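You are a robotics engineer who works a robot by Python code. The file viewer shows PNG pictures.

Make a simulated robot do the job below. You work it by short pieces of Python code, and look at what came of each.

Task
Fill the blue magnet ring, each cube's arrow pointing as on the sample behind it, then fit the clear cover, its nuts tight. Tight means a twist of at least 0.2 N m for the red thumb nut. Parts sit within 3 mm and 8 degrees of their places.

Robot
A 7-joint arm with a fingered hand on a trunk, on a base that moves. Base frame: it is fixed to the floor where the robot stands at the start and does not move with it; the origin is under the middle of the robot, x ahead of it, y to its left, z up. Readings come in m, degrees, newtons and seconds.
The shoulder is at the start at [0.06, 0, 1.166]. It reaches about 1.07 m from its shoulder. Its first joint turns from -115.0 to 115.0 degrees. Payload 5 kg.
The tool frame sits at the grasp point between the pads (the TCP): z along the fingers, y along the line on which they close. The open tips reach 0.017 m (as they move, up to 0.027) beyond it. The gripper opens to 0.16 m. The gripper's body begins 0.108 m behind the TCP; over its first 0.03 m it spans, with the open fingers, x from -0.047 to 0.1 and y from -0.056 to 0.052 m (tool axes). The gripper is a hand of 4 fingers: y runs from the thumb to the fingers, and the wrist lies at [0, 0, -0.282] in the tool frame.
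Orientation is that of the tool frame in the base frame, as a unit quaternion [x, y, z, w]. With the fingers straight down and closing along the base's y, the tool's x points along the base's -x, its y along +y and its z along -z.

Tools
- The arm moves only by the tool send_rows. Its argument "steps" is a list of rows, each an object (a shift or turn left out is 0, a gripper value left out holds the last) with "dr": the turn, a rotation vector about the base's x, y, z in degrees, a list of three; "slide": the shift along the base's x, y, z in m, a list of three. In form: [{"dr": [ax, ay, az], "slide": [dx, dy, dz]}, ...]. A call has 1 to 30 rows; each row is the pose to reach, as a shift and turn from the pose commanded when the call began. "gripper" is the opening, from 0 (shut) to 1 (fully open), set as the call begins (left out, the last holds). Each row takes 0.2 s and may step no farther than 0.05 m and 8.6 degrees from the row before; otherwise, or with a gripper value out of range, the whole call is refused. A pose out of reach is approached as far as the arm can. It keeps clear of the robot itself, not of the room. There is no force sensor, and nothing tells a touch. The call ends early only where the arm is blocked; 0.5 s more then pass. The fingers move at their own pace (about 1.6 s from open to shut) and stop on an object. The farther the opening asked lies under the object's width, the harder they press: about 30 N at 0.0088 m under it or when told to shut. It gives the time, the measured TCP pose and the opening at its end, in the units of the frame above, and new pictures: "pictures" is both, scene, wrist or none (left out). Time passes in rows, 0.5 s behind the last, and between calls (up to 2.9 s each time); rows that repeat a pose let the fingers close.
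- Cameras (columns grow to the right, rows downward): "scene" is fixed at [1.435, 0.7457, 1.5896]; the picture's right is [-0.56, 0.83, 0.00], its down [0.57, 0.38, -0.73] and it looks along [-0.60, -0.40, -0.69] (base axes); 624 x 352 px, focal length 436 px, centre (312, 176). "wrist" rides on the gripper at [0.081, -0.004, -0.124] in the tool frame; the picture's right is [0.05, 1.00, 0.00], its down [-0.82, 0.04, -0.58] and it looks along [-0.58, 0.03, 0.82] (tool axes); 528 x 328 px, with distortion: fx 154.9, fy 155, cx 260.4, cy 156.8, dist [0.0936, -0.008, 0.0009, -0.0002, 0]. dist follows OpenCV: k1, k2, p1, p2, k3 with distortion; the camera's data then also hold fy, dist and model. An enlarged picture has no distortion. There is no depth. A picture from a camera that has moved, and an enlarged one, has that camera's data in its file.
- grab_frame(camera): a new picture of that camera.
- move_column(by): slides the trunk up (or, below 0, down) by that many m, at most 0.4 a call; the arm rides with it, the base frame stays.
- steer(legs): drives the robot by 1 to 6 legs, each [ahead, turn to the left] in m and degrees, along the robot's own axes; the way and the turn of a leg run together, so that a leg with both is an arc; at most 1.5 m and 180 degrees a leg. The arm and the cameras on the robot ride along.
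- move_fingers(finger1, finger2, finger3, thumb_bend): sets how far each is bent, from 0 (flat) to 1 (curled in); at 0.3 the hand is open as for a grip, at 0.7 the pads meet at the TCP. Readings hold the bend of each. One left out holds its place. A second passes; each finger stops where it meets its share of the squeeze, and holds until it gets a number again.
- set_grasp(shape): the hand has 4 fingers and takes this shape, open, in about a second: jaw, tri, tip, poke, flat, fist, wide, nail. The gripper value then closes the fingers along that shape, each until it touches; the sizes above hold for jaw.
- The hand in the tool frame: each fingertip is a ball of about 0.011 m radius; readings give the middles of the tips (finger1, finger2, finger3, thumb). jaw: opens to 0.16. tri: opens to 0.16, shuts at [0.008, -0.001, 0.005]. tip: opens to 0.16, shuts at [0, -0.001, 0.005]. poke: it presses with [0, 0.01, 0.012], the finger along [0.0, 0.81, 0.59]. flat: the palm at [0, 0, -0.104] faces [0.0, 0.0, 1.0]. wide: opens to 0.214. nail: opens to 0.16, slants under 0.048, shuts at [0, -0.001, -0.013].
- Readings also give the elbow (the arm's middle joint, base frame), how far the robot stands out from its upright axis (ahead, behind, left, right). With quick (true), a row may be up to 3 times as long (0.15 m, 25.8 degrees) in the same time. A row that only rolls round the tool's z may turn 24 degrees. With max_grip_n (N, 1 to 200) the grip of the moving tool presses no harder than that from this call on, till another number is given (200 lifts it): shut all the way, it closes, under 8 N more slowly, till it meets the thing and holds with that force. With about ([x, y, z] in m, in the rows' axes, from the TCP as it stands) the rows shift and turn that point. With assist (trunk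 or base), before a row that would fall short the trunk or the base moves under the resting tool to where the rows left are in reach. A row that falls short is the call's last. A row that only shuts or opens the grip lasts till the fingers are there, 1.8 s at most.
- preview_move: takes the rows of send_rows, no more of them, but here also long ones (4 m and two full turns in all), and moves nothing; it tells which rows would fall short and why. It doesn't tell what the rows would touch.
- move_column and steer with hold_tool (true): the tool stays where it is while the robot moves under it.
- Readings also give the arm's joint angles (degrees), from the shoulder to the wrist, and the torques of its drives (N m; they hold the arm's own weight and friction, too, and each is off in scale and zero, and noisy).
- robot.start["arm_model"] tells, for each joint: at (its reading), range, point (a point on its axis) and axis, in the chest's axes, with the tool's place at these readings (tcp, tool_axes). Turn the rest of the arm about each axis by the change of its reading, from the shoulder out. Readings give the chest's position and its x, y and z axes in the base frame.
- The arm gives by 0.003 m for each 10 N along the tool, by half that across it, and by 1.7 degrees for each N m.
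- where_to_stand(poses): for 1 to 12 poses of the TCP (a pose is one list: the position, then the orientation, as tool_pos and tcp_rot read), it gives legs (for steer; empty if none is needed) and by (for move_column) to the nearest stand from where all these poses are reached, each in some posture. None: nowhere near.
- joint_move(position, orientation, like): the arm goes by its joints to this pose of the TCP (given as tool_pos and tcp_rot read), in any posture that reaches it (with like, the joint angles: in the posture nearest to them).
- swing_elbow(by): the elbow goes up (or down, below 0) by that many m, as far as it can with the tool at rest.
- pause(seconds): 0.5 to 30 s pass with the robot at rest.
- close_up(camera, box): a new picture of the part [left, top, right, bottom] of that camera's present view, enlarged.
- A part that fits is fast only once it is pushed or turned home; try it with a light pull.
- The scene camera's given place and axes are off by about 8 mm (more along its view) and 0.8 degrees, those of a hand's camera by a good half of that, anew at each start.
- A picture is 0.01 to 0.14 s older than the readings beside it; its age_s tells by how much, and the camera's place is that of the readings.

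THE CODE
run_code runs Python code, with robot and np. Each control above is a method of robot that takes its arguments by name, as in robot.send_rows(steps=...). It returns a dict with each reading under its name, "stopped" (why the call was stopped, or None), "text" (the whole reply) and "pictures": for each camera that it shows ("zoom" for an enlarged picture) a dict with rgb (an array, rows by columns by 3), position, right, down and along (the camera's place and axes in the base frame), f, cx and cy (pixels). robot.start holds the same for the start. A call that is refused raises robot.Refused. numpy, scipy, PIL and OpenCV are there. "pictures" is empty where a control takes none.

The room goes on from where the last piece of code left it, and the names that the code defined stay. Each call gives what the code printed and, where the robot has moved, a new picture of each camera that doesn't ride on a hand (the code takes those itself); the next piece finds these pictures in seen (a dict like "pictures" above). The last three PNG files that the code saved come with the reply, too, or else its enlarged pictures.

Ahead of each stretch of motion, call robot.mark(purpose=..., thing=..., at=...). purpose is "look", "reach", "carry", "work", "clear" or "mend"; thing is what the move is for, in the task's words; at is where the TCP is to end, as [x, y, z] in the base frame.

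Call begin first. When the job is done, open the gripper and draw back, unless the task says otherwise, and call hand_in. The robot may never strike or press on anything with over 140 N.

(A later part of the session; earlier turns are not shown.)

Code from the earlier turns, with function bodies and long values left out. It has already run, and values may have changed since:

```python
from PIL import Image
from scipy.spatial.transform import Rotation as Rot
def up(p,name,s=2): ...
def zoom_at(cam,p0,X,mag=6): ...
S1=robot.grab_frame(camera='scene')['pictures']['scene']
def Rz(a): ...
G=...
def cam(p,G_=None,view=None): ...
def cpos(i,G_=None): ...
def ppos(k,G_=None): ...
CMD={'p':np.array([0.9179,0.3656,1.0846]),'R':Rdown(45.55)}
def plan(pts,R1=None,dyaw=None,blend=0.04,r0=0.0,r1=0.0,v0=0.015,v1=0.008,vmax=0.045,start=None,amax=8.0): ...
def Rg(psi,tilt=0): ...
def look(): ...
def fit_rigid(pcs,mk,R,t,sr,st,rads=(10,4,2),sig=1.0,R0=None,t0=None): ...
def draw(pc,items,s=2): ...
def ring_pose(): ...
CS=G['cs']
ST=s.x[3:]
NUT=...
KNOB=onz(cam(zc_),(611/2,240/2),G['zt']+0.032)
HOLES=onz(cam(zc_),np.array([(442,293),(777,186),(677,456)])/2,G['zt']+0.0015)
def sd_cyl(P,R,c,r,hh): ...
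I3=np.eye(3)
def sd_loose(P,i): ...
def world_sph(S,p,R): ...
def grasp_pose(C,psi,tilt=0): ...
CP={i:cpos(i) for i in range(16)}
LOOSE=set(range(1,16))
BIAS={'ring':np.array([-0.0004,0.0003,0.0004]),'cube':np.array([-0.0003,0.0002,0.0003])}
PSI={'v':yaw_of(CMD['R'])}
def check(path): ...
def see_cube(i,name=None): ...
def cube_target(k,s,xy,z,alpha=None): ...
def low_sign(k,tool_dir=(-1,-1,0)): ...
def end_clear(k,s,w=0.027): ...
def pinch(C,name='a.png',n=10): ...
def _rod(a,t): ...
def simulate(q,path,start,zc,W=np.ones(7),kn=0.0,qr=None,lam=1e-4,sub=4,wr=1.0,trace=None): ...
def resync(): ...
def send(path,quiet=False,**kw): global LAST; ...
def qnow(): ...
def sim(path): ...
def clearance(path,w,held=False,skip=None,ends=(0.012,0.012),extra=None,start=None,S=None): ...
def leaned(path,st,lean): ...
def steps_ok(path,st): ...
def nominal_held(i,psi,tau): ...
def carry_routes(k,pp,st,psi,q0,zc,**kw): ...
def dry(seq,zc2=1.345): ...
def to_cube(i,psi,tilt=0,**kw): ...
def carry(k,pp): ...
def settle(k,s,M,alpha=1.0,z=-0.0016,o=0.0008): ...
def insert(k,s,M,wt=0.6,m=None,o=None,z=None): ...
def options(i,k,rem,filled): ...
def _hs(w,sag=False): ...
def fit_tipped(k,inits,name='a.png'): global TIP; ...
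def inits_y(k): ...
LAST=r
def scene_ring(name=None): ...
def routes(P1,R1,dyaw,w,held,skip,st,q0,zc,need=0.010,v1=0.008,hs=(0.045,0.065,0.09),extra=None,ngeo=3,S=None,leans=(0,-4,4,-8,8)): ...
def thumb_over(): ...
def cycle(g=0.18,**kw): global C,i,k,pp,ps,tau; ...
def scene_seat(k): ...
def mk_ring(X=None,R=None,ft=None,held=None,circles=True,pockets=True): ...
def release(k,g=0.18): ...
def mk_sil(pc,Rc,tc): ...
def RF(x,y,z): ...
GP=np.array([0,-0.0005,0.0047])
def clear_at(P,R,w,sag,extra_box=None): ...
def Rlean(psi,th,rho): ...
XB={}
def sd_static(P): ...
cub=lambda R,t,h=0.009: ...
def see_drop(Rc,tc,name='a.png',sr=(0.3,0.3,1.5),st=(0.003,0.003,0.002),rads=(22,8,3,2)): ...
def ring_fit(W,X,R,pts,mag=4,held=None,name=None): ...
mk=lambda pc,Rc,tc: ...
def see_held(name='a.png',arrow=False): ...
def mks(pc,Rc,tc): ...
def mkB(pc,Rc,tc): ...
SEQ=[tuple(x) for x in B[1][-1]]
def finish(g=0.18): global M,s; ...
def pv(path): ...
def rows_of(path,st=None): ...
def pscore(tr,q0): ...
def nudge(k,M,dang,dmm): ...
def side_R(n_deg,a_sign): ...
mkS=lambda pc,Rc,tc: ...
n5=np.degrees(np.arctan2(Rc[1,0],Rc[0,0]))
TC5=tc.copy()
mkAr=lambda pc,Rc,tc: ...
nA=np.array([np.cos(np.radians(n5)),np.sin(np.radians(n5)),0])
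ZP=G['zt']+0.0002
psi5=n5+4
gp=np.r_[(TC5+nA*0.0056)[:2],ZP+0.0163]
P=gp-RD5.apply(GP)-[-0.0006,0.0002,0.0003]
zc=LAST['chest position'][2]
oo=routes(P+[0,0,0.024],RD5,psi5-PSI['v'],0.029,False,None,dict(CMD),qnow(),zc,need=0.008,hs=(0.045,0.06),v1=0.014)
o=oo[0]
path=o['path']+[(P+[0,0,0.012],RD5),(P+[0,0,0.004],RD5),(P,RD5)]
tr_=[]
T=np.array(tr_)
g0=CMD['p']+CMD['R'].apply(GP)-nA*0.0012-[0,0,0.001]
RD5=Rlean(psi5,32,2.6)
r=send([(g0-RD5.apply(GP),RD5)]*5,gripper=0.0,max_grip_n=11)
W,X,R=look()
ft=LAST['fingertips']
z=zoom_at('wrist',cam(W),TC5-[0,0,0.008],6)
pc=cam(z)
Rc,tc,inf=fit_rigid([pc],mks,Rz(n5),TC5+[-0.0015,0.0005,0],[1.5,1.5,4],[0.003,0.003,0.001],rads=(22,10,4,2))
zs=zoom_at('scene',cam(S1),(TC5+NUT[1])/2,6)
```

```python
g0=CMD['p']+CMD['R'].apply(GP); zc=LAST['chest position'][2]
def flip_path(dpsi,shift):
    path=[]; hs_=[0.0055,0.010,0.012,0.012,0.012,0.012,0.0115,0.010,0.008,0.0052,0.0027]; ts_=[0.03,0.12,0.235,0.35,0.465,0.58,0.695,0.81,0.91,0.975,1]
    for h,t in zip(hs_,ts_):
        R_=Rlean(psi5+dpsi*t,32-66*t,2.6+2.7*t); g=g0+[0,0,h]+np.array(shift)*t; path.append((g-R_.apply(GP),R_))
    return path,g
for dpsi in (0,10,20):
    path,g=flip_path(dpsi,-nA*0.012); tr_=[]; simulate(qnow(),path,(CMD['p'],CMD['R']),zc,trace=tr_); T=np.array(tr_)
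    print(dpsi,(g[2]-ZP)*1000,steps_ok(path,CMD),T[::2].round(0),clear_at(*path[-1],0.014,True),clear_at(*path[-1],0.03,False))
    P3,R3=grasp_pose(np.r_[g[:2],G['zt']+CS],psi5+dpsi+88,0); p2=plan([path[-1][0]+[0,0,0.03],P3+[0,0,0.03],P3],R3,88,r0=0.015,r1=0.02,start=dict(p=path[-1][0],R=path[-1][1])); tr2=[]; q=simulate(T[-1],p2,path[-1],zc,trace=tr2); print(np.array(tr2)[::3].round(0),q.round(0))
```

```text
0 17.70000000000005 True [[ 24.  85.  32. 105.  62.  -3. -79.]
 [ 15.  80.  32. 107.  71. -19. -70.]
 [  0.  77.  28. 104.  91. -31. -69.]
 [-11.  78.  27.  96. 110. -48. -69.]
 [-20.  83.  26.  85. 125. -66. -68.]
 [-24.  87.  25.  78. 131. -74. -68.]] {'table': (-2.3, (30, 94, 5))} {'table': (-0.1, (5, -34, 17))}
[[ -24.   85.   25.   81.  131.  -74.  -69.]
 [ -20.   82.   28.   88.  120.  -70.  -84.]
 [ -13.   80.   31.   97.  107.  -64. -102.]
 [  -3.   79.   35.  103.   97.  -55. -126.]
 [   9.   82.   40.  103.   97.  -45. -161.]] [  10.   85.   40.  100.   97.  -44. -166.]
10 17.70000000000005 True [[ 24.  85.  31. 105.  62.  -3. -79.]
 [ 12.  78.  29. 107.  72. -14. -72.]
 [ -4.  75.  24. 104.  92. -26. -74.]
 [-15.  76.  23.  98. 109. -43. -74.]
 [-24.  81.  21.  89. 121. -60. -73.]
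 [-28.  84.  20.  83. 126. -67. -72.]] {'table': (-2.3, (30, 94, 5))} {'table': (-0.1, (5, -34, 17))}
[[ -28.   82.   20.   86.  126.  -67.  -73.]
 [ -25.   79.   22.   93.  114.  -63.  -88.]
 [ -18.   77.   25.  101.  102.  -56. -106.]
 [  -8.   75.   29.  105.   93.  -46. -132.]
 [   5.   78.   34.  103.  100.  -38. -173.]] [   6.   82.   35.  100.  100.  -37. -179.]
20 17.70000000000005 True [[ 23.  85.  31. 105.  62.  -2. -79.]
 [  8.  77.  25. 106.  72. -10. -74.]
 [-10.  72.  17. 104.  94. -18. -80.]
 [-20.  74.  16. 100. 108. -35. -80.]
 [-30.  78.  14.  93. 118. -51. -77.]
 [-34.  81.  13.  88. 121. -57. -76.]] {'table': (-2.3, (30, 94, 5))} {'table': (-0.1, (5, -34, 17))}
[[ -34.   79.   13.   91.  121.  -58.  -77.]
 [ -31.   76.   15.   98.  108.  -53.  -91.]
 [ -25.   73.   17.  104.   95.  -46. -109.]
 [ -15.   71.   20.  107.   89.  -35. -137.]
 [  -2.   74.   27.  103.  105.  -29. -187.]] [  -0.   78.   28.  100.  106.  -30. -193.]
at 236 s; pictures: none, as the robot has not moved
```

```python
def flip_to(x,y,dpsi,h=0.016):
    g1=np.r_[RF(x,y,0)[:2],ZP+0.0178]; L=np.linalg.norm((g1-g0)[:2]); N=max(11,int(np.ceil(np.hypot(66,dpsi)/6.9))+1); path=[]
    for n_ in range(1,N+1):
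        u=n_/N; t=np.clip((u-0.06)/0.90,0,1); t=0.75*t+0.25*(3*t*t-2*t**3); w=np.clip((u-0.09)/0.80,0,1); w=3*w*w-2*w**3
        z=min(1,np.sin(np.pi*u)*1.6)**0.9 if u<1 else 0
        R_=Rlean(psi5+dpsi*t,32-66*t,2.6+2.7*t); g=g0+(g1-g0)*w+[0,0,h*z]; path.append((g-R_.apply(GP),R_))
    return path,g1
for x,y in ((-60,175),(-20,180),(20,180),(60,180),(-20,220)):
  for dpsi in (0,18,36):
    path,g=flip_to(x,y,dpsi); tr_=[]; simulate(qnow(),path,(CMD['p'],CMD['R']),zc,trace=tr_); T=np.array(tr_)
    P3,R3=grasp_pose(np.r_[g[:2],G['zt']+CS],psi5+dpsi+88,0); p2=plan([path[-1][0]+[0,0,0.03],P3+[0,0,0.03],P3],R3,88,r0=0.015,r1=0.02,start=dict(p=path[-1][0],R=path[-1][1])); tr2=[]; q=simulate(T[-1],p2,path[-1],zc,trace=tr2)
    P4,R4=grasp_pose(ppos(5)+[0,0,0.017],81.2,0); p3=plan([P3+[0,0,0.05],P4+[0,0,0.03],P4],R4,81.2-(psi5+dpsi+88),r0=0.015,r1=0.02,start=dict(p=P3,R=R3)); q4=simulate(q,p3,(P3,R3),zc)
    print(x,y,dpsi,steps_ok(path,CMD),T[-1].round(0),q.round(0),q4.round(0),clearance(path,0.015,True,None,ends=(0.02,0.02))[:2])
```

```text
-60 175 0 True [-25.  88.  33. 101. 119. -77. -39.] [   7.   86.   36.  124.   67.  -50. -124.] [  12.   77.   26.  129.   58.  -39. -164.] (0.0104, 'table')
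-60 175 18 True [-32.  86.  29. 106. 110. -73. -42.] [  -3.   79.   28.  123.   63.  -37. -135.] [   4.   74.   20.  129.   50.  -32. -154.] (0.0104, 'table')
-60 175 36 True [-38.  84.  24. 113.  98. -71. -44.] [ -18.   73.   16.  123.   49.  -24. -135.] [  -4.   71.   14.  129.   38.  -26. -139.] (0.0107, 'table')
-20 180 0 True [-24.  87.  31.  97. 121. -75. -45.] [   8.   84.   36.  119.   72.  -46. -133.] [  14.   78.   27.  129.   59.  -40. -166.] (0.011, 'table')
-20 180 18 True [-31.  84.  26. 104. 111. -70. -49.] [  -4.   77.   25.  119.   68.  -31. -144.] [   5.   74.   21.  129.   51.  -32. -155.] (0.011, 'table')
-20 180 36 True [-37.  82.  20. 110.  98. -65. -50.] [ -21.   71.   11.  119.   47.  -15. -138.] [  -5.   71.   13.  129.   37.  -25. -138.] (0.0115, 'table')
20 180 0 True [-23.  86.  28.  94. 123. -73. -52.] [   9.   83.   35.  115.   78.  -42. -142.] [  16.   79.   29.  129.   60.  -42. -167.] (0.0115, 'table')
20 180 18 True [-30.  82.  22. 101. 112. -66. -56.] [  -6.   75.   22.  115.   74.  -24. -154.] [   6.   75.   22.  129.   52.  -33. -156.] (0.0115, 'table')
20 180 36 True [-38.  80.  16. 108.  97. -59. -56.] [ -23.   70.    6.  114.   43.   -7. -138.] [  -6.   71.   12.  129.   35.  -25. -136.] (0.0115, 'table')
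60 180 0 True [-23.  85.  26.  90. 125. -71. -58.] [  10.   82.   35.  110.   85.  -40. -153.] [  17.   80.   30.  129.   61.  -44. -169.] (0.0117, 'table')
60 180 18 True [-30.  81.  19.  98. 114. -62. -63.] [  -7.   73.   19.  110.   87.  -19. -170.] [   8.   75.   23.  129.   53.  -34. -158.] (0.0117, 'table')
60 180 36 True [-41.  78.   9. 105.  99. -50. -62.] [ -24.   70.    2.  109.   35.    1. -134.] [  -8.   71.   11.  129.   31.  -24. -131.] (0.0117, 'table')
-20 220 0 True [-28.  88.  32.  91. 126. -77. -48.] [   6.   87.   40.  115.   78.  -50. -136.] [  18.   81.   30.  129.   62.  -45. -170.] (0.011, 'table')
-20 220 18 True [-34.  85.  27.  98. 116. -71. -53.] [  -4.   79.   31.  115.   77.  -36. -151.] [  10.   76.   25.  129.   56.  -37. -162.] (0.011, 'table')
-20 220 36 True [-41.  81.  20. 105. 104. -64. -56.] [ -25.   72.   12.  115.   64.  -13. -152.] [  -0.   73.   17.  129.   44.  -29. -147.] (0.0115, 'table')
at 236 s; pictures: none, as the robot has not moved
```

```python
path,g=flip_to(0,180,36); assert steps_ok(path,CMD); print(len(path),clear_at(*path[-1],0.014,True),[round((p+R_.apply(GP))[2]*1000-ZP*1000,1) for p,R_ in path],np.linalg.norm(np.diff([CMD['p']]+[p for p,_ in path],axis=0),axis=1).max()); check(path)
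robot.mark(purpose='mend',thing='fallen magnet cube: turn it arrow-up and set it down',at=[float(v) for v in path[-1][0]])
r=send(path); PSI['v']=psi5+36; print(r['fingertips'],r['bend'])
W,X,R=look(); ft=LAST['fingertips']; z=zoom_at('wrist',cam(W),g-[0,0,0.008],6); zs=zoom_at('scene',cam(S1),g,6)
n6=n5+36+2; Rc0=Rot.from_rotvec(np.radians(-66)*np.array([-np.sin(np.radians(n6)),np.cos(np.radians(n6)),0])).as_matrix()@side_R(n6,-1)
t0=X+R.apply(GP)+Rc0[:,2]*0.0049+Rc0@np.array([0,1,0])*0.0071*(-np.sign(Rc0[2,1]))
Rc,tc,inf=fit_rigid([cam(z),cam(zs)],mkB,Rc0,t0,[3,3,3],[0.002,0.002,0.002],rads=(14,8,4,2)); print(inf)
cz=np.array([tc+Rc@np.array([a,b,-2])*CS/2 for a in(-1,1) for b in(-1,1)]); print((cz[:,2]-ZP)*1000,np.degrees(np.arccos(Rc[2,2])))
Image.fromarray(np.hstack([draw(cam(z),[(mkB,Rc,tc)],1),draw(cam(zs),[(mkB,Rc,tc)],1)[12:340]])).save('a.png')
```

```text
12 {'table': (-2.2, (30, 94, 5))} [np.float64(22.2), np.float64(28.2), np.float64(31.3), np.float64(31.6), np.float64(32.0), np.float64(32.5), np.float64(32.9), np.float64(33.3), np.float64(33.6), np.float64(30.8), np.float64(25.0), np.float64(17.8)] 0.018001869854157124
t=238.9 n=12 at [0.5988 0.4401 0.7621] yaw -9.0 err mm [ 0.  -0.2 -0.1] deg [-0.25 -0.03 -0.  ] w=0.0149 q=[-35.9, 81.0, 19.6, 109.6, 97.5, -64.3, -52.7] chest z 1.3425
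[[0.0298, 0.0973, 0.0032], [0.0003, 0.0165, 0.0063], [-0.0299, 0.0954, 0.0035], [-0.0004, -0.0195, 0.0035]] [0.25, 0.67, 0.27, 0.66]
  true-cmd mm [-1.04  0.12 -0.35] deg [-0.15 -0.1   0.07]
{'n': 270, 'of': 286, 'med': 0.29, 'sd': array([0.35, 0.28, 0.38, 0.06, 0.08, 0.03]), 'x': array([ 0.83, -3.95, -0.1 , -0.67,  0.14,  0.26])}
[ 5.8941 -0.2974  5.4023 -0.7892] 20.339634020559693
at 239 s; pictures: scene, a.png
```

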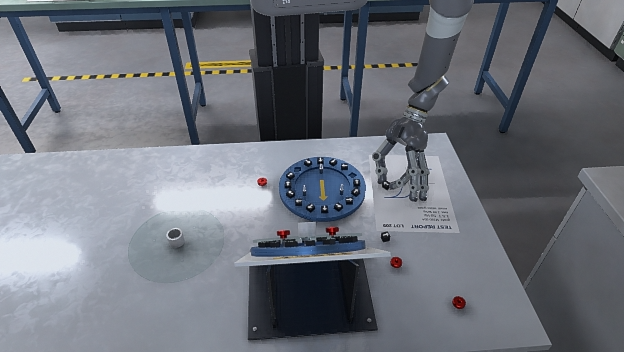

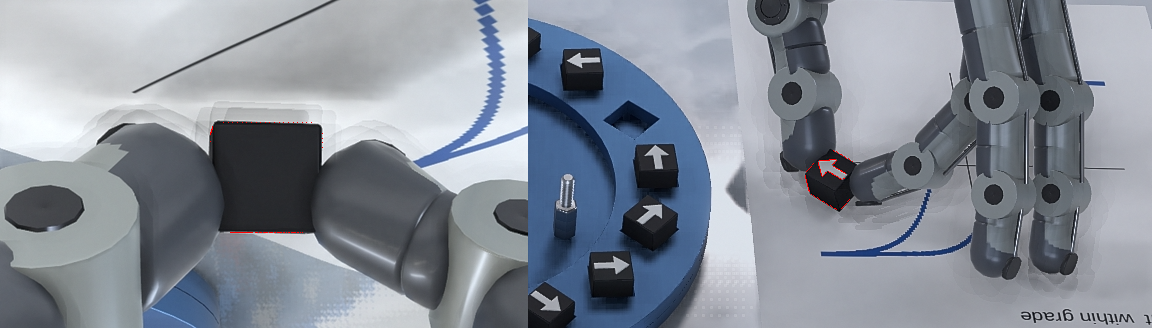

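```python
a0=np.degrees(np.arctan2(Rc[1,0],Rc[0,0])); nA=np.array([np.cos(np.radians(n6)),np.sin(np.radians(n6)),0])
r=send([(CMD['p'],CMD['R'])],gripper=0.18,max_grip_n=200); print(r['fingertips'])
W,X,R=look(); ft=LAST['fingertips']; t0=np.r_[tc[:2],ZP+CS]-nA*0.005
z=zoom_at('wrist',cam(W),t0-[0,0,0.008],6); zs=zoom_at('scene',cam(S1),t0,6)
Rc,tc,inf=fit_rigid([cam(z)],mkB,Rz(a0),t0,[0.15,0.15,4],[0.003,0.003,0.001],rads=(24,10,4,2)); print(inf)
Rc2,tc2,inf=fit_rigid([cam(zs)],mkB,Rc,tc*[1,1,0]+[0,0,ZP+CS],[0.1,0.1,1],[0.003,0.003,0.0001],rads=(8,4,2)); print(inf,tc,tc2,a0)
Image.fromarray(np.hstack([draw(cam(z),[(mkB,Rc,tc)],1),draw(cam(zs),[(mkB,Rc2,tc2)],1)[12:340]])).save('a.png')
```

```text
t=240.5 n=1 at [0.5988 0.4401 0.7621] yaw -9.0 err mm [-1.7  1.4  0.2] deg [-0.26 -0.14 -0.01] w=0.0306 q=[-35.8, 81.0, 19.7, 109.6, 97.5, -64.3, -52.9] chest z 1.3424
[[0.0298, 0.1244, -0.0149], [0.0, 0.0246, 0.006], [-0.0297, 0.1244, -0.0131], [-0.0001, -0.0273, 0.0041]]
  true-cmd mm [-0.79  0.58 -0.07] deg [-0.21 -0.05  0.08]
{'n': 208, 'of': 208, 'med': 0.09, 'sd': array([0.11, 0.13, 0.2 , 0.22, 0.03, 0.09]), 'x': array([ 0.05,  0.04, -1.43, -0.56, -0.07, -0.03])}
{'n': 192, 'of': 192, 'med': 0.1, 'sd': array([0.1 , 0.1 , 0.54, 0.12, 0.07, 0.1 ]), 'x': array([-0.  ,  0.  ,  0.06,  0.35,  0.63, -0.  ])} [0.6025 0.4391 0.7582] [0.6028 0.4397 0.7582] -101.07250871219254
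at 240 s; pictures: scene, a.png
```

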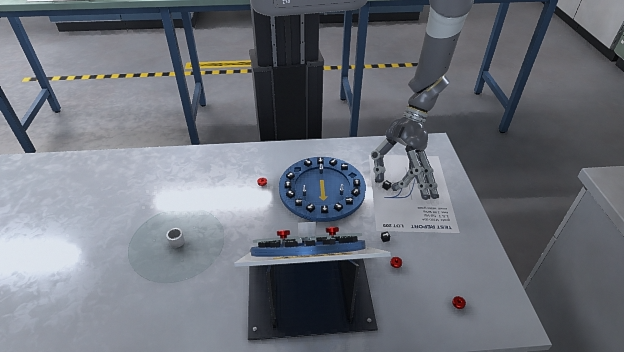

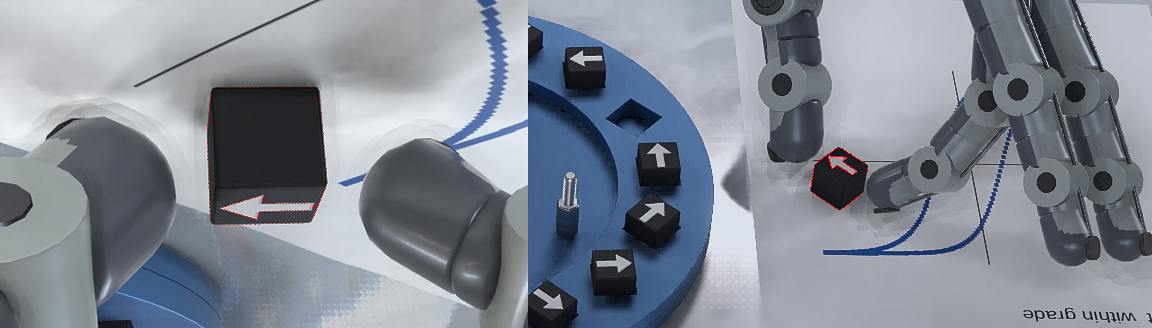

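```python
G['x5'],G['y5']=(tc[:2]+tc2[:2])/2; G['a5']=np.degrees(np.arctan2(Rc[1,0],Rc[0,0]))%360; LOOSE.add(5); CP[5]=cpos(5); print(G['a5'])
TOPZ=0.0034; ROLL=-1
i,k,pp,tau=5,5,81.2,0; ps=G['a5']-180
P,R_=grasp_pose(cpos(5),ps,0); P=P+R_.apply([0,0.0007,0])-np.array([-0.0006,0.0004,0.0]); zc=LAST['chest position'][2]
g0=CMD['p']+CMD['R'].apply(GP); g1=P+R_.apply(GP); N=15; path=[]
hs_=[0.010,0.020,0.026,0.028,0.029,0.029,0.029,0.029,0.029,0.028,0.026,0.021,0.013,0.005,0]
ts_=[0.02,0.075,0.16,0.245,0.33,0.415,0.5,0.585,0.67,0.755,0.84,0.925,0.985,1,1]
for h,t in zip(hs_,ts_):
    Rq=Rlean(-9+(ps+9)*t,-34*(1-t),5.3*(1-t)+1*t); path.append((g0+(g1-g0)*t+[0,0,h]-Rq.apply(GP),Rq))
path[-1]=(P,R_)
S_=_hs(0.029,False); print([round(float((sd_loose(world_sph(S_,p,Rq)[0],5)-S_[:,3]).min()*1000),1) for p,Rq in path])
tr_=[]; simulate(qnow(),path,(CMD['p'],CMD['R']),zc,trace=tr_); T=np.array(tr_); c=clearance(path,0.029,False,5,ends=(0.02,0.02)); print(T[-1].round(0),c,steps_ok(path,CMD),clear_at(P,R_,0.029,False))
assert steps_ok(path,CMD) and c[0]>0.002; check(path)
robot.mark(purpose='reach',thing='magnet cube, now arrow-up',at=[float(v) for v in P]); send(path); PSI['v']=ps
C=see_cube(5,'a.png')
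```

```text
257.49720913808954
[6.2, 12.3, 16.8, 18.0, 18.5, 18.3, 18.2, 18.4, 18.7, 18.4, 17.3, 13.6, 8.3, 4.8, 4.2]
[ -28.   70.    4.  117.   25.   -8. -114.] (0.02, 'table', 1) True {'table': (1.7, (-5, -33, 17)), 'c5': (4.2, (0, -26, 4))}
t=243.9 n=15 at [0.6024 0.4392 0.7615] yaw 77.5 err mm [-0.6  0.6  0.2] deg [ 0.02 -0.35  0.  ] w=0.0277 q=[-28.3, 70.8, 3.8, 116.3, 24.3, -8.9, -112.0] chest z 1.3476
  true-cmd mm [-2.09  0.24 -0.43] deg [ 0.04 -0.35 -0.09]
  cube 5 in tool (array([-0.07, -1.8 ,  3.32]), array([0.31, 0.12, 0.13])) 208 208 0.1 vs map [ 0.04 -0.58 -0.29 -0.36]
at 244 s; pictures: scene, a.png
```

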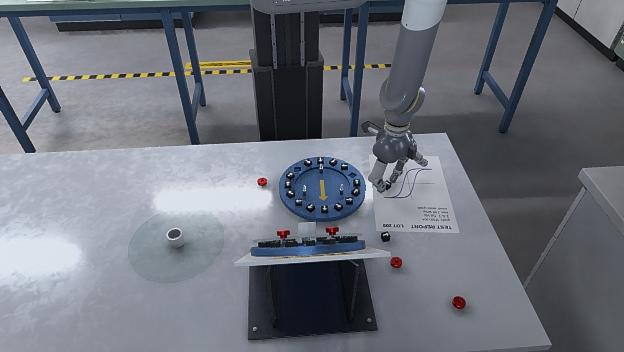

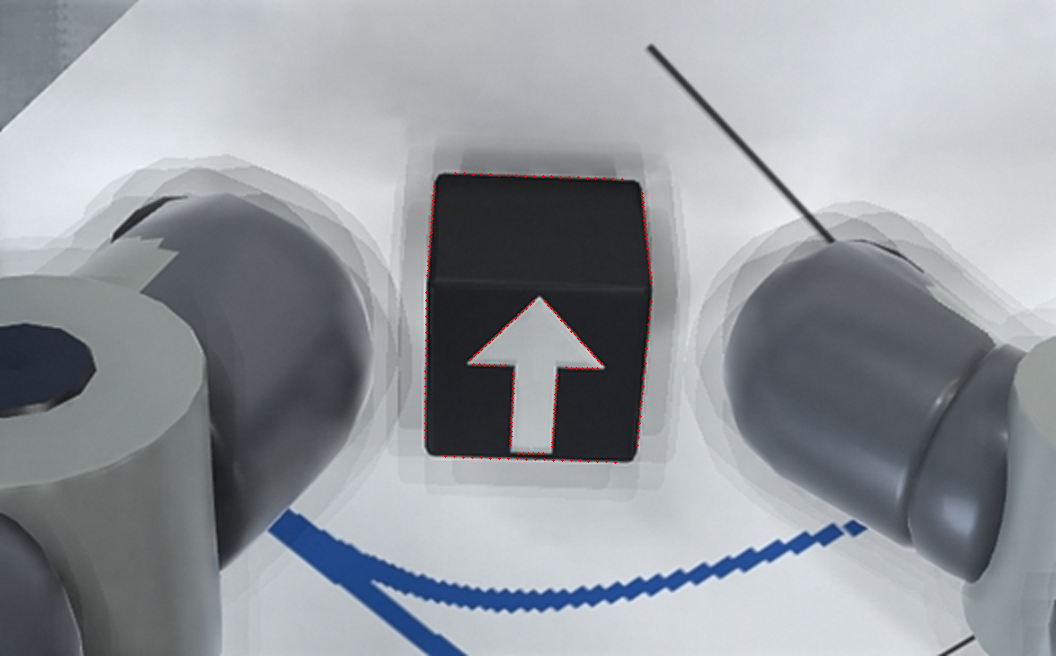

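```python
pinch(C,n=10); print(thumb_over()); s_=low_sign(5,(-1,-1,0)); print(end_clear(5,s_))
```

```text
t=245.4 n=1 at [0.6024 0.4392 0.7615] yaw 77.5 err mm [-0.8  0.5  0.1] deg [ 0.09 -0.44 -0.16] w=0.014 q=[-28.2, 70.8, 3.8, 116.3, 24.3, -9.0, -111.9] chest z 1.3476
  tips [[0.0304, 0.1098, -0.0039], [-0.0003, 0.0168, 0.006], [-0.0302, 0.1036, 0.0009], [-0.0003, -0.0185, 0.0042]]
  true-cmd mm [-2.23  0.19 -0.49] deg [ 0.07 -0.35 -0.14]
  held (array([-0.5 ,  0.42,  2.62]), array([-2.67,  0.27, -0.06])) 147 147 0.07 [-0.8  -2.88 -0.2  -2.06  0.9   0.73]
-0.002790865055216982
{'ring': -4.4, 'k4': 4.4}
at 245 s; pictures: scene, a.png
```

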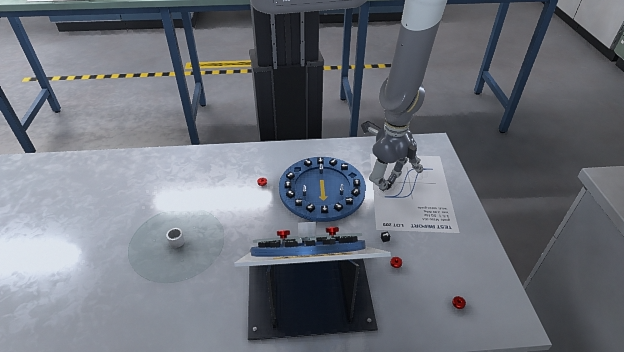

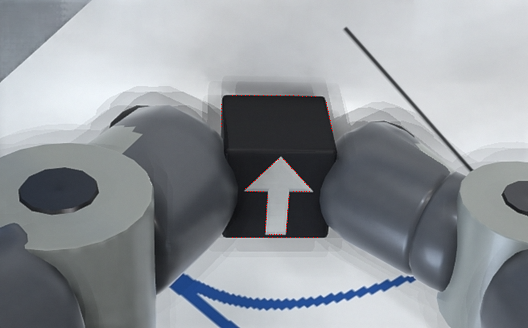

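```python
def sd_ring(P):
    c=ring_pose()[1]; L=P-c; r_=np.hypot(L[:,0],L[:,1]); q=np.c_[np.abs(r_-0.0976)-0.0222,np.abs(L[:,2]+0.008)-0.008]
    return np.minimum(np.linalg.norm(np.maximum(q,0),axis=1)+np.minimum(q.max(1),0),sd_cyl(P,I3,c-[0,0,0.012],0.12,0.004))
for td in ((-1,-1,0),(1,-1,0),(-1,1,0),(1,1,0)):
    s_=low_sign(5,td); P,R_=cube_target(5,s_,s_*0.0005,-0.002); print(td,s_,clear_at(P,R_,0.015,True),clear_at(P,R_,0.027,False))
```

```text
(-1, -1, 0) [-1.  1.] {'ring': (-0.8, (-5, -26, 17)), 'table': (11.8, (-5, -26, 17)), 'k4': (4.4, (0, -19, 4))} {'ring': (0.1, (0, -25, 4)), 'table': (11.1, (-5, -32, 17)), 'k4': (5.3, (0, -25, 4))}
(1, -1, 0) [1. 1.] {'ring': (-0.2, (-5, -26, 17)), 'table': (11.8, (5, -26, 17)), 'k4': (6.9, (0, -19, 4))} {'ring': (0.5, (0, -25, 4)), 'table': (11.1, (5, -32, 17)), 'k4': (7.7, (0, -25, 4))}
(-1, 1, 0) [-1. -1.] {'ring': (-1.1, (-5, -26, 17)), 'k4': (4.9, (0, -19, 4))} {'ring': (0.0, (5, 26, 17)), 'k4': (5.1, (0, -25, 4))}
(1, 1, 0) [ 1. -1.] {'ring': (-0.6, (5, 20, 17)), 'k4': (7.5, (0, -19, 4))} {'ring': (-0.6, (5, 26, 17)), 'k4': (7.6, (0, -25, 4))}
at 245 s; pictures: none, as the robot has not moved
```

```python
print(finish(0.17))
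```

```text
route 8 [  -9.   70.    7.  127.   13.  -13. -120.] (0.045, None, 0, 0) 0 (-1, -1, 0) (0.011, 'table', 0) {'ring': -0.8, 'k4': 4.4}
t=247.5 n=8 at [0.6276 0.3425 0.7811] yaw 81.0 err mm [0.4 0.2 0.9] deg [ 0.26 -0.07 -0.02] w=0.0136 q=[-8.8, 69.0, 7.8, 127.5, 14.5, -13.3, -121.1] chest z 1.3459
  true-cmd mm [-0.37  0.93  0.9 ] deg [ 0.19 -0.06 -0.03]
  cube 138 148 0.1 [ 0.11  0.58  0.02  0.34 -0.1  -0.09] | ring 354 366 0.22 [-0.04 -0.    0.    0.3   0.14 -0.47] [0.04 0.06 0.06 0.13]
  bottom vs pocket mm [ 0.75 -1.08  6.33] deg [-3.57 -2.75  0.02]
  track err [-0.67  0.78  1.41  0.22 -0.06 -0.03]
  thumb over edge mm -2.7
t=248.7 n=5 at [0.6291 0.3437 0.7733] yaw 81.1 err mm [-2.3 -1.4  3.3] deg [-0.07 -0.47 -0.16] w=0.013 q=[-11.3, 70.2, 7.1, 128.1, 17.0, -18.6, -118.6] chest z 1.3459
  true-cmd mm [-2.03  0.42  1.5 ] deg [ 0.01 -0.42 -0.28]
  cube 121 121 0.08 [-0.29 -1.63  0.05 -0.68  0.18 -0.02] | ring 344 368 0.21 [-0.03 -0.02 -0.11 -0.01  0.02 -0.7 ] [0.04 0.05 0.06 0.14]
  bottom vs pocket mm [-0.54 -0.37 -0.71] deg [ 0.75 -1.22 -0.15]
  track err [-2.1   0.24  2.26  0.05 -0.4  -0.18]
t=250.2 n=1 at [0.6291 0.3437 0.7733] yaw 81.1 err mm [-0.7 -1.4  0.6] deg [ 0.1  -0.32 -0.25] w=0.0284 q=[-11.2, 70.4, 7.1, 127.8, 16.8, -18.4, -118.7] chest z 1.3458
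  tips [[0.0301, 0.1235, -0.0138], [0.0001, 0.0243, 0.0061], [-0.0308, 0.1226, -0.0149], [0.0, -0.0285, 0.0035]]
  true-cmd mm [-2.12  0.62  0.84] deg [-0.03 -0.37 -0.15]
  seated 5 [ 0.12 -0.17 -7.68] [-0.42  0.06  1.  ] 246 247 0.1
True
at 250 s; pictures: scene, b.png, a.png
```

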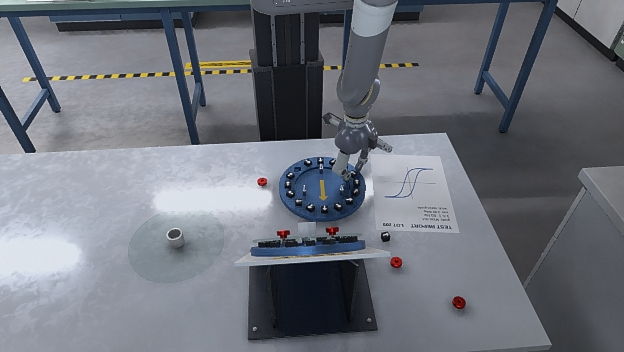

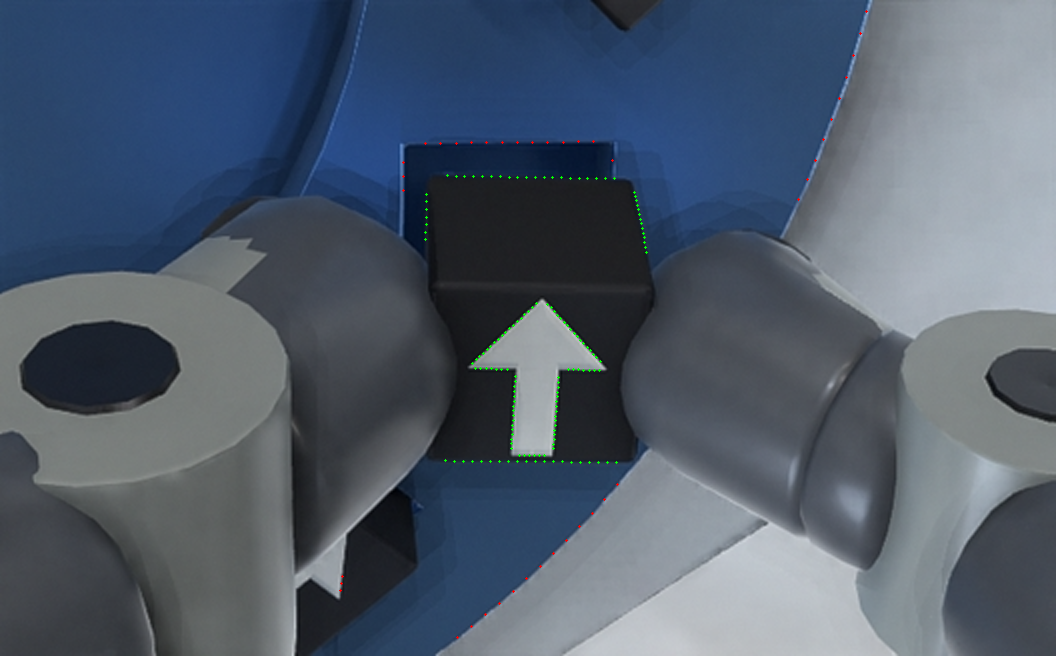

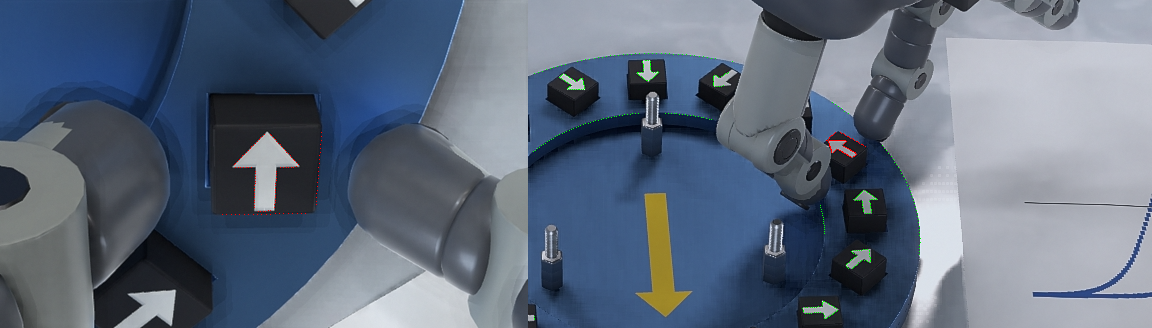

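```python
TOPZ=0.0042; ROLL=-1
i,k,ps,pp,tau=SEQ[0][:5]; print('cube',i,'-> pocket',k,BIAS)
BIAS['cube']=np.array([-0.0003,0.0004,0.0001])-Rg(ps).apply([0,0.0006,0])
to_cube(i,ps,tau); SEQ.pop(0); C=see_cube(i,'a.png')
```

```text
cube 3 -> pocket 10 {'ring': array([-0.0009,  0.0002,  0.    ]), 'cube': array([-0.0004,  0.0001,  0.0001])}
  route 11 [ -21.   73.   -6.   95.   26.   16. -108.] (0.045, None, 0, 0) 0 (0.0118, 'k4', 0)
t=252.8 n=11 at [0.7684 0.5188 0.7622] yaw 48.7 err mm [-0.7 -0.9  0.8] deg [-0.02 -0.21  0.02] w=0.0274 q=[-20.8, 73.4, -6.2, 95.0, 26.8, 15.1, -107.8] chest z 1.3461
  true-cmd mm [-0.82 -1.66 -0.79] deg [-0.08 -0.19 -0.06]
  cube 3 in tool (array([-1.3 , -0.09,  3.55]), array([0.19, 0.06, 0.15])) 208 208 0.09 vs map [ 0.1  -0.18 -0.63 -0.23]
at 253 s; pictures: scene, a.png
```

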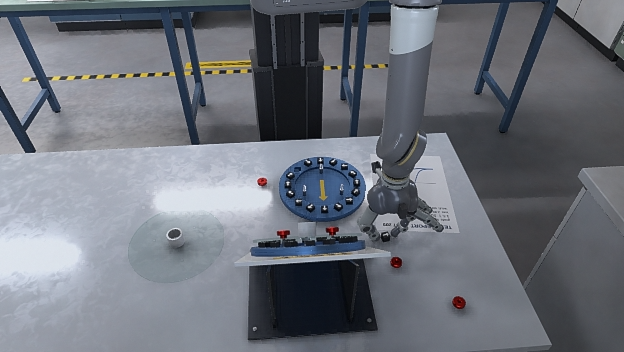

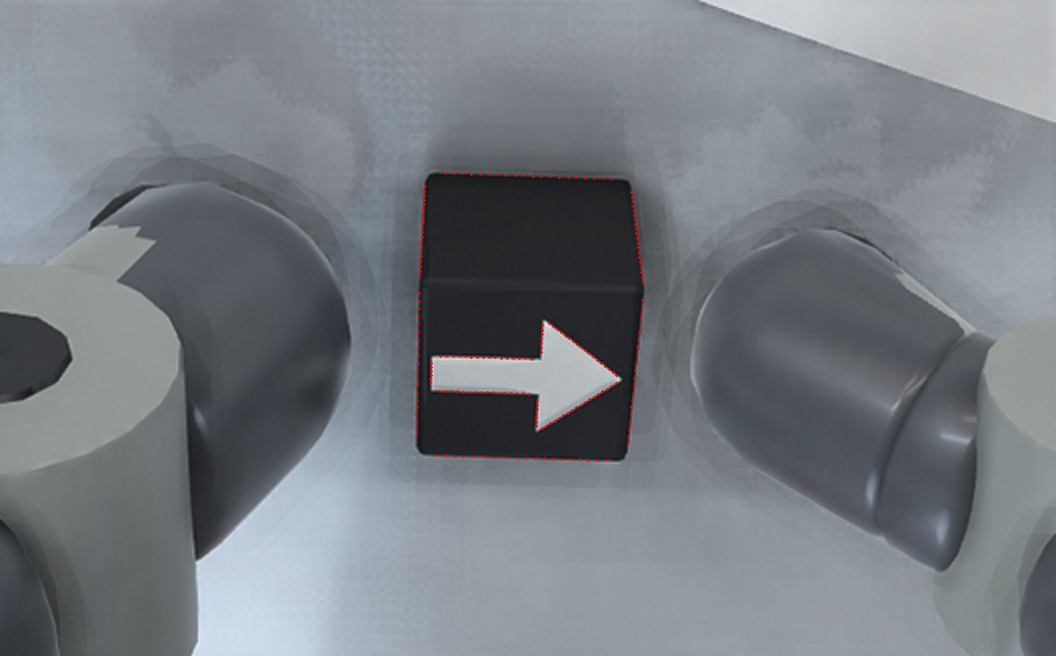

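```python
pinch(C,n=10); print(thumb_over())
for td in ((-1,-1,0),(1,-1,0),(-1,1,0),(1,1,0)):
    s_=low_sign(10,td); P,R_=cube_target(10,s_,s_*0.0005,-0.0015); print(td,s_,clear_at(P,R_,0.015,True),clear_at(P,R_,0.025,False))
```

```text
t=253.9 n=1 at [0.7684 0.5188 0.7622] yaw 48.7 err mm [-0.9 -0.9  0.9] deg [ 0.13 -0.27  0.12] w=0.0134 q=[-20.7, 73.4, -6.1, 95.1, 26.8, 15.0, -107.8] chest z 1.346
  tips [[0.0291, 0.1205, -0.0102], [-0.0004, 0.0163, 0.0062], [-0.0299, 0.1207, -0.012], [0.0004, -0.0195, 0.0047]]
  true-cmd mm [-0.9  -1.67 -0.69] deg [-0.   -0.21 -0.03]
  held (array([-1.35, -0.16,  3.54]), array([ 0.33,  0.33, -0.  ])) 130 130 0.11 [-0.12  0.29 -0.15  0.09 -0.01  0.01]
-0.0013976796576465938
(-1, -1, 0) [-1. -1.] {'ring': (-0.9, (-5, -26, 17)), 'k8': (8.3, (30, 94, 5)), 'k11': (5.7, (0, -19, 4)), 'k7': (1.1, (30, 94, 5)), 'k9': (5.0, (0, 18, 6))} {'ring': (-1.2, (-5, -31, 17)), 'k11': (6.2, (0, -24, 4)), 'k9': (1.9, (0, 23, 6))}
(1, -1, 0) [-1.  1.] {'ring': (-1.1, (5, -26, 17)), 'k8': (6.6, (30, 94, 5)), 'k11': (8.3, (0, -19, 4)), 'k7': (-0.8, (30, 94, 5)), 'k9': (3.2, (0, 18, 6))} {'ring': (-0.9, (-5, -31, 17)), 'k11': (8.8, (0, -24, 4)), 'k9': (0.1, (0, 23, 6))}
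(-1, 1, 0) [ 1. -1.] {'ring': (-0.1, (-5, 20, 17)), 'k8': (7.3, (30, 94, 5)), 'k11': (6.5, (0, -19, 4)), 'k7': (-8.3, (30, 94, 5)), 'k9': (1.9, (0, 24, 0))} {'stud1': (9.3, (-5, 41, -12)), 'ring': (-0.2, (-5, 25, 17)), 'k11': (6.4, (0, -24, 4)), 'k7': (6.8, (30, 119, -10)), 'k9': (-0.8, (0, 23, 6)), 'k5': (9.6, (-30, 125, -15))}
(1, 1, 0) [1. 1.] {'ring': (-2.8, (30, 94, 5)), 'k8': (7.1, (30, 94, 5)), 'k11': (9.2, (0, -19, 4)), 'k7': (-7.3, (30, 107, 0)), 'k9': (0.1, (0, 24, 0))} {'stud1': (10.4, (-5, 41, -12)), 'ring': (-0.5, (5, 25, 17)), 'k11': (9.1, (0, -24, 4)), 'k7': (5.9, (30, 119, -10)), 'k9': (-2.6, (0, 23, 6))}
at 254 s; pictures: scene, a.png
```

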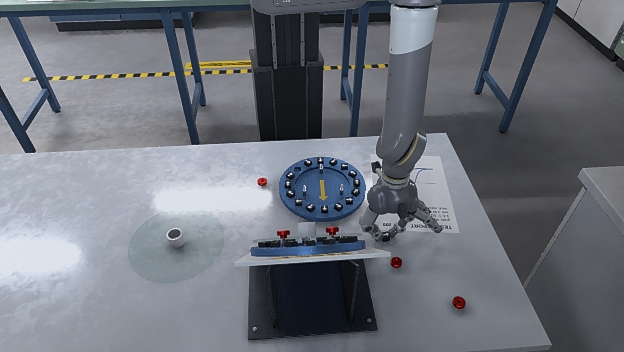

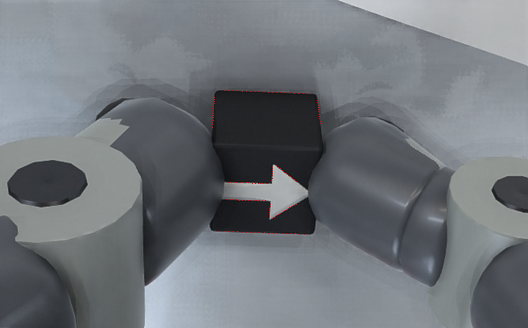

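```python
print(finish(0.155))
```

```text
route 13 [  26.   74.    8.  137.   19.  -32. -106.] (0.045, None, 0, 0) 0 (-1, -1, 0) (0.0125, 'table', 0) {'ring': -1.8, 'k8': 8.0, 'k11': 5.5, 'k7': 0.6, 'k9': 1.1}
t=257.1 n=13 at [0.6924 0.1997 0.7822] yaw 36.1 err mm [-0.5 -0.2 -1.1] deg [-0.13 -0.05  0.1 ] w=0.0141 q=[25.8, 73.4, 8.1, 137.4, 19.0, -32.0, -105.1] chest z 1.3455
  true-cmd mm [-1.64 -0.6  -0.34] deg [-0.22 -0.07 -0.04]
  cube 117 117 0.2 [-1.05 -0.79  0.18  0.04  0.23  0.19] | ring 497 531 0.16 [-0.04  0.02 -0.05 -0.62 -0.22 -0.33] [0.04 0.07 0.08 0.12]
  bottom vs pocket mm [0.61 1.64 5.09] deg [ 3.02 -1.48  0.16]
  track err [-0.95 -0.41 -0.08 -0.18 -0.09  0.02]
  thumb over edge mm -1.1
t=258.4 n=5 at [0.6948 0.1994 0.7751] yaw 36.0 err mm [-1.6 -0.1  0.4] deg [-0.25 -0.2  -0.26] w=0.0143 q=[26.8, 75.0, 8.6, 137.2, 20.2, -35.7, -104.9] chest z 1.3458
  true-cmd mm [-1.27  1.15  0.18] deg [-0.19 -0.13 -0.21]
  cube 83 88 0.17 [-1.06  1.85 -0.07  0.05 -0.08 -0.02] | ring 521 546 0.15 [ 0.   -0.03 -0.01  0.32 -0.01 -0.52] [0.04 0.06 0.07 0.1 ]
  bottom vs pocket mm [ 0.37 -0.56 -1.14] deg [ 3.45 -1.32 -0.29]
  track err [-1.56  1.15  0.71 -0.19 -0.1  -0.2 ]
t=259.6 n=1 at [0.6948 0.1994 0.7751] yaw 36.0 err mm [-0.2 -0.5  0.8] deg [-0.25 -0.2  -0.26] w=0.0244 q=[26.7, 75.0, 8.6, 137.2, 20.3, -35.8, -104.9] chest z 1.3458
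  tips [[0.0303, 0.0961, 0.0051], [0.0001, 0.0218, 0.0066], [-0.0303, 0.0946, 0.0053], [0.0005, -0.024, 0.0036]]
  true-cmd mm [-0.68  1.52  0.2 ] deg [-0.16 -0.22 -0.19]
  seated 10 [ 0.08  0.03 -7.6 ] [-0.16 -0.31 -0.67] 256 256 0.11
True
at 260 s; pictures: scene, b.png, a.png
```

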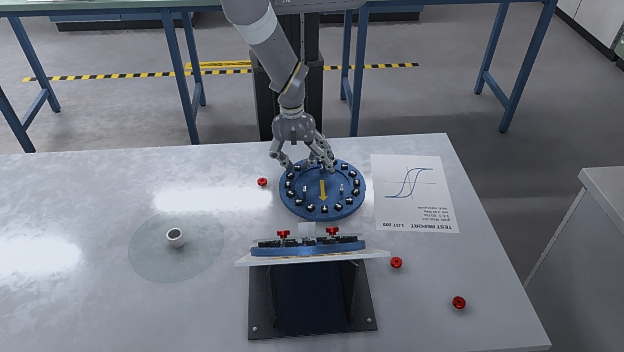

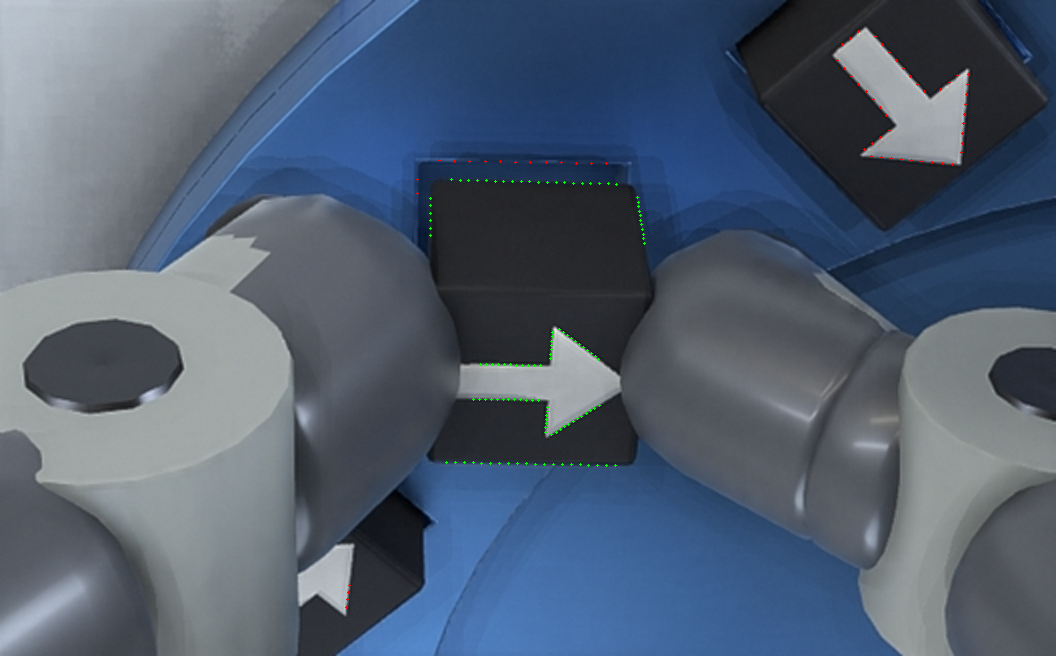

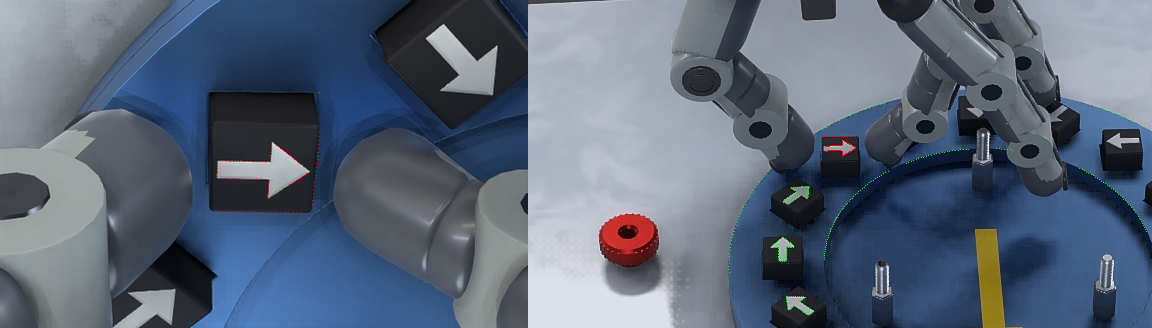

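```python
print(KNOB,HOLES,NUT)
SK=zoom_at('scene',cam(S1),KNOB-[0,0,0.025],6); up(SK,'a.png',2)
SN=zoom_at('scene',cam(S1),ST+[0,0,0.01],6); up(SN,'b.png',2)
SRg=zoom_at('scene',cam(S1),ring_pose()[1],6); up(SRg,'c.png',2)
```

```text
[1.0632 0.0979 0.7722] [[1.0916 0.0474 0.7417]
 [1.0061 0.1005 0.7417]
 [1.0945 0.1485 0.7417]] [array([0.7864, 0.1462, 0.7562]), array([0.8246, 0.5749, 0.7562]), array([0.8441, 0.7339, 0.7562])]
at 260 s; pictures: a.png, b.png, c.png
```

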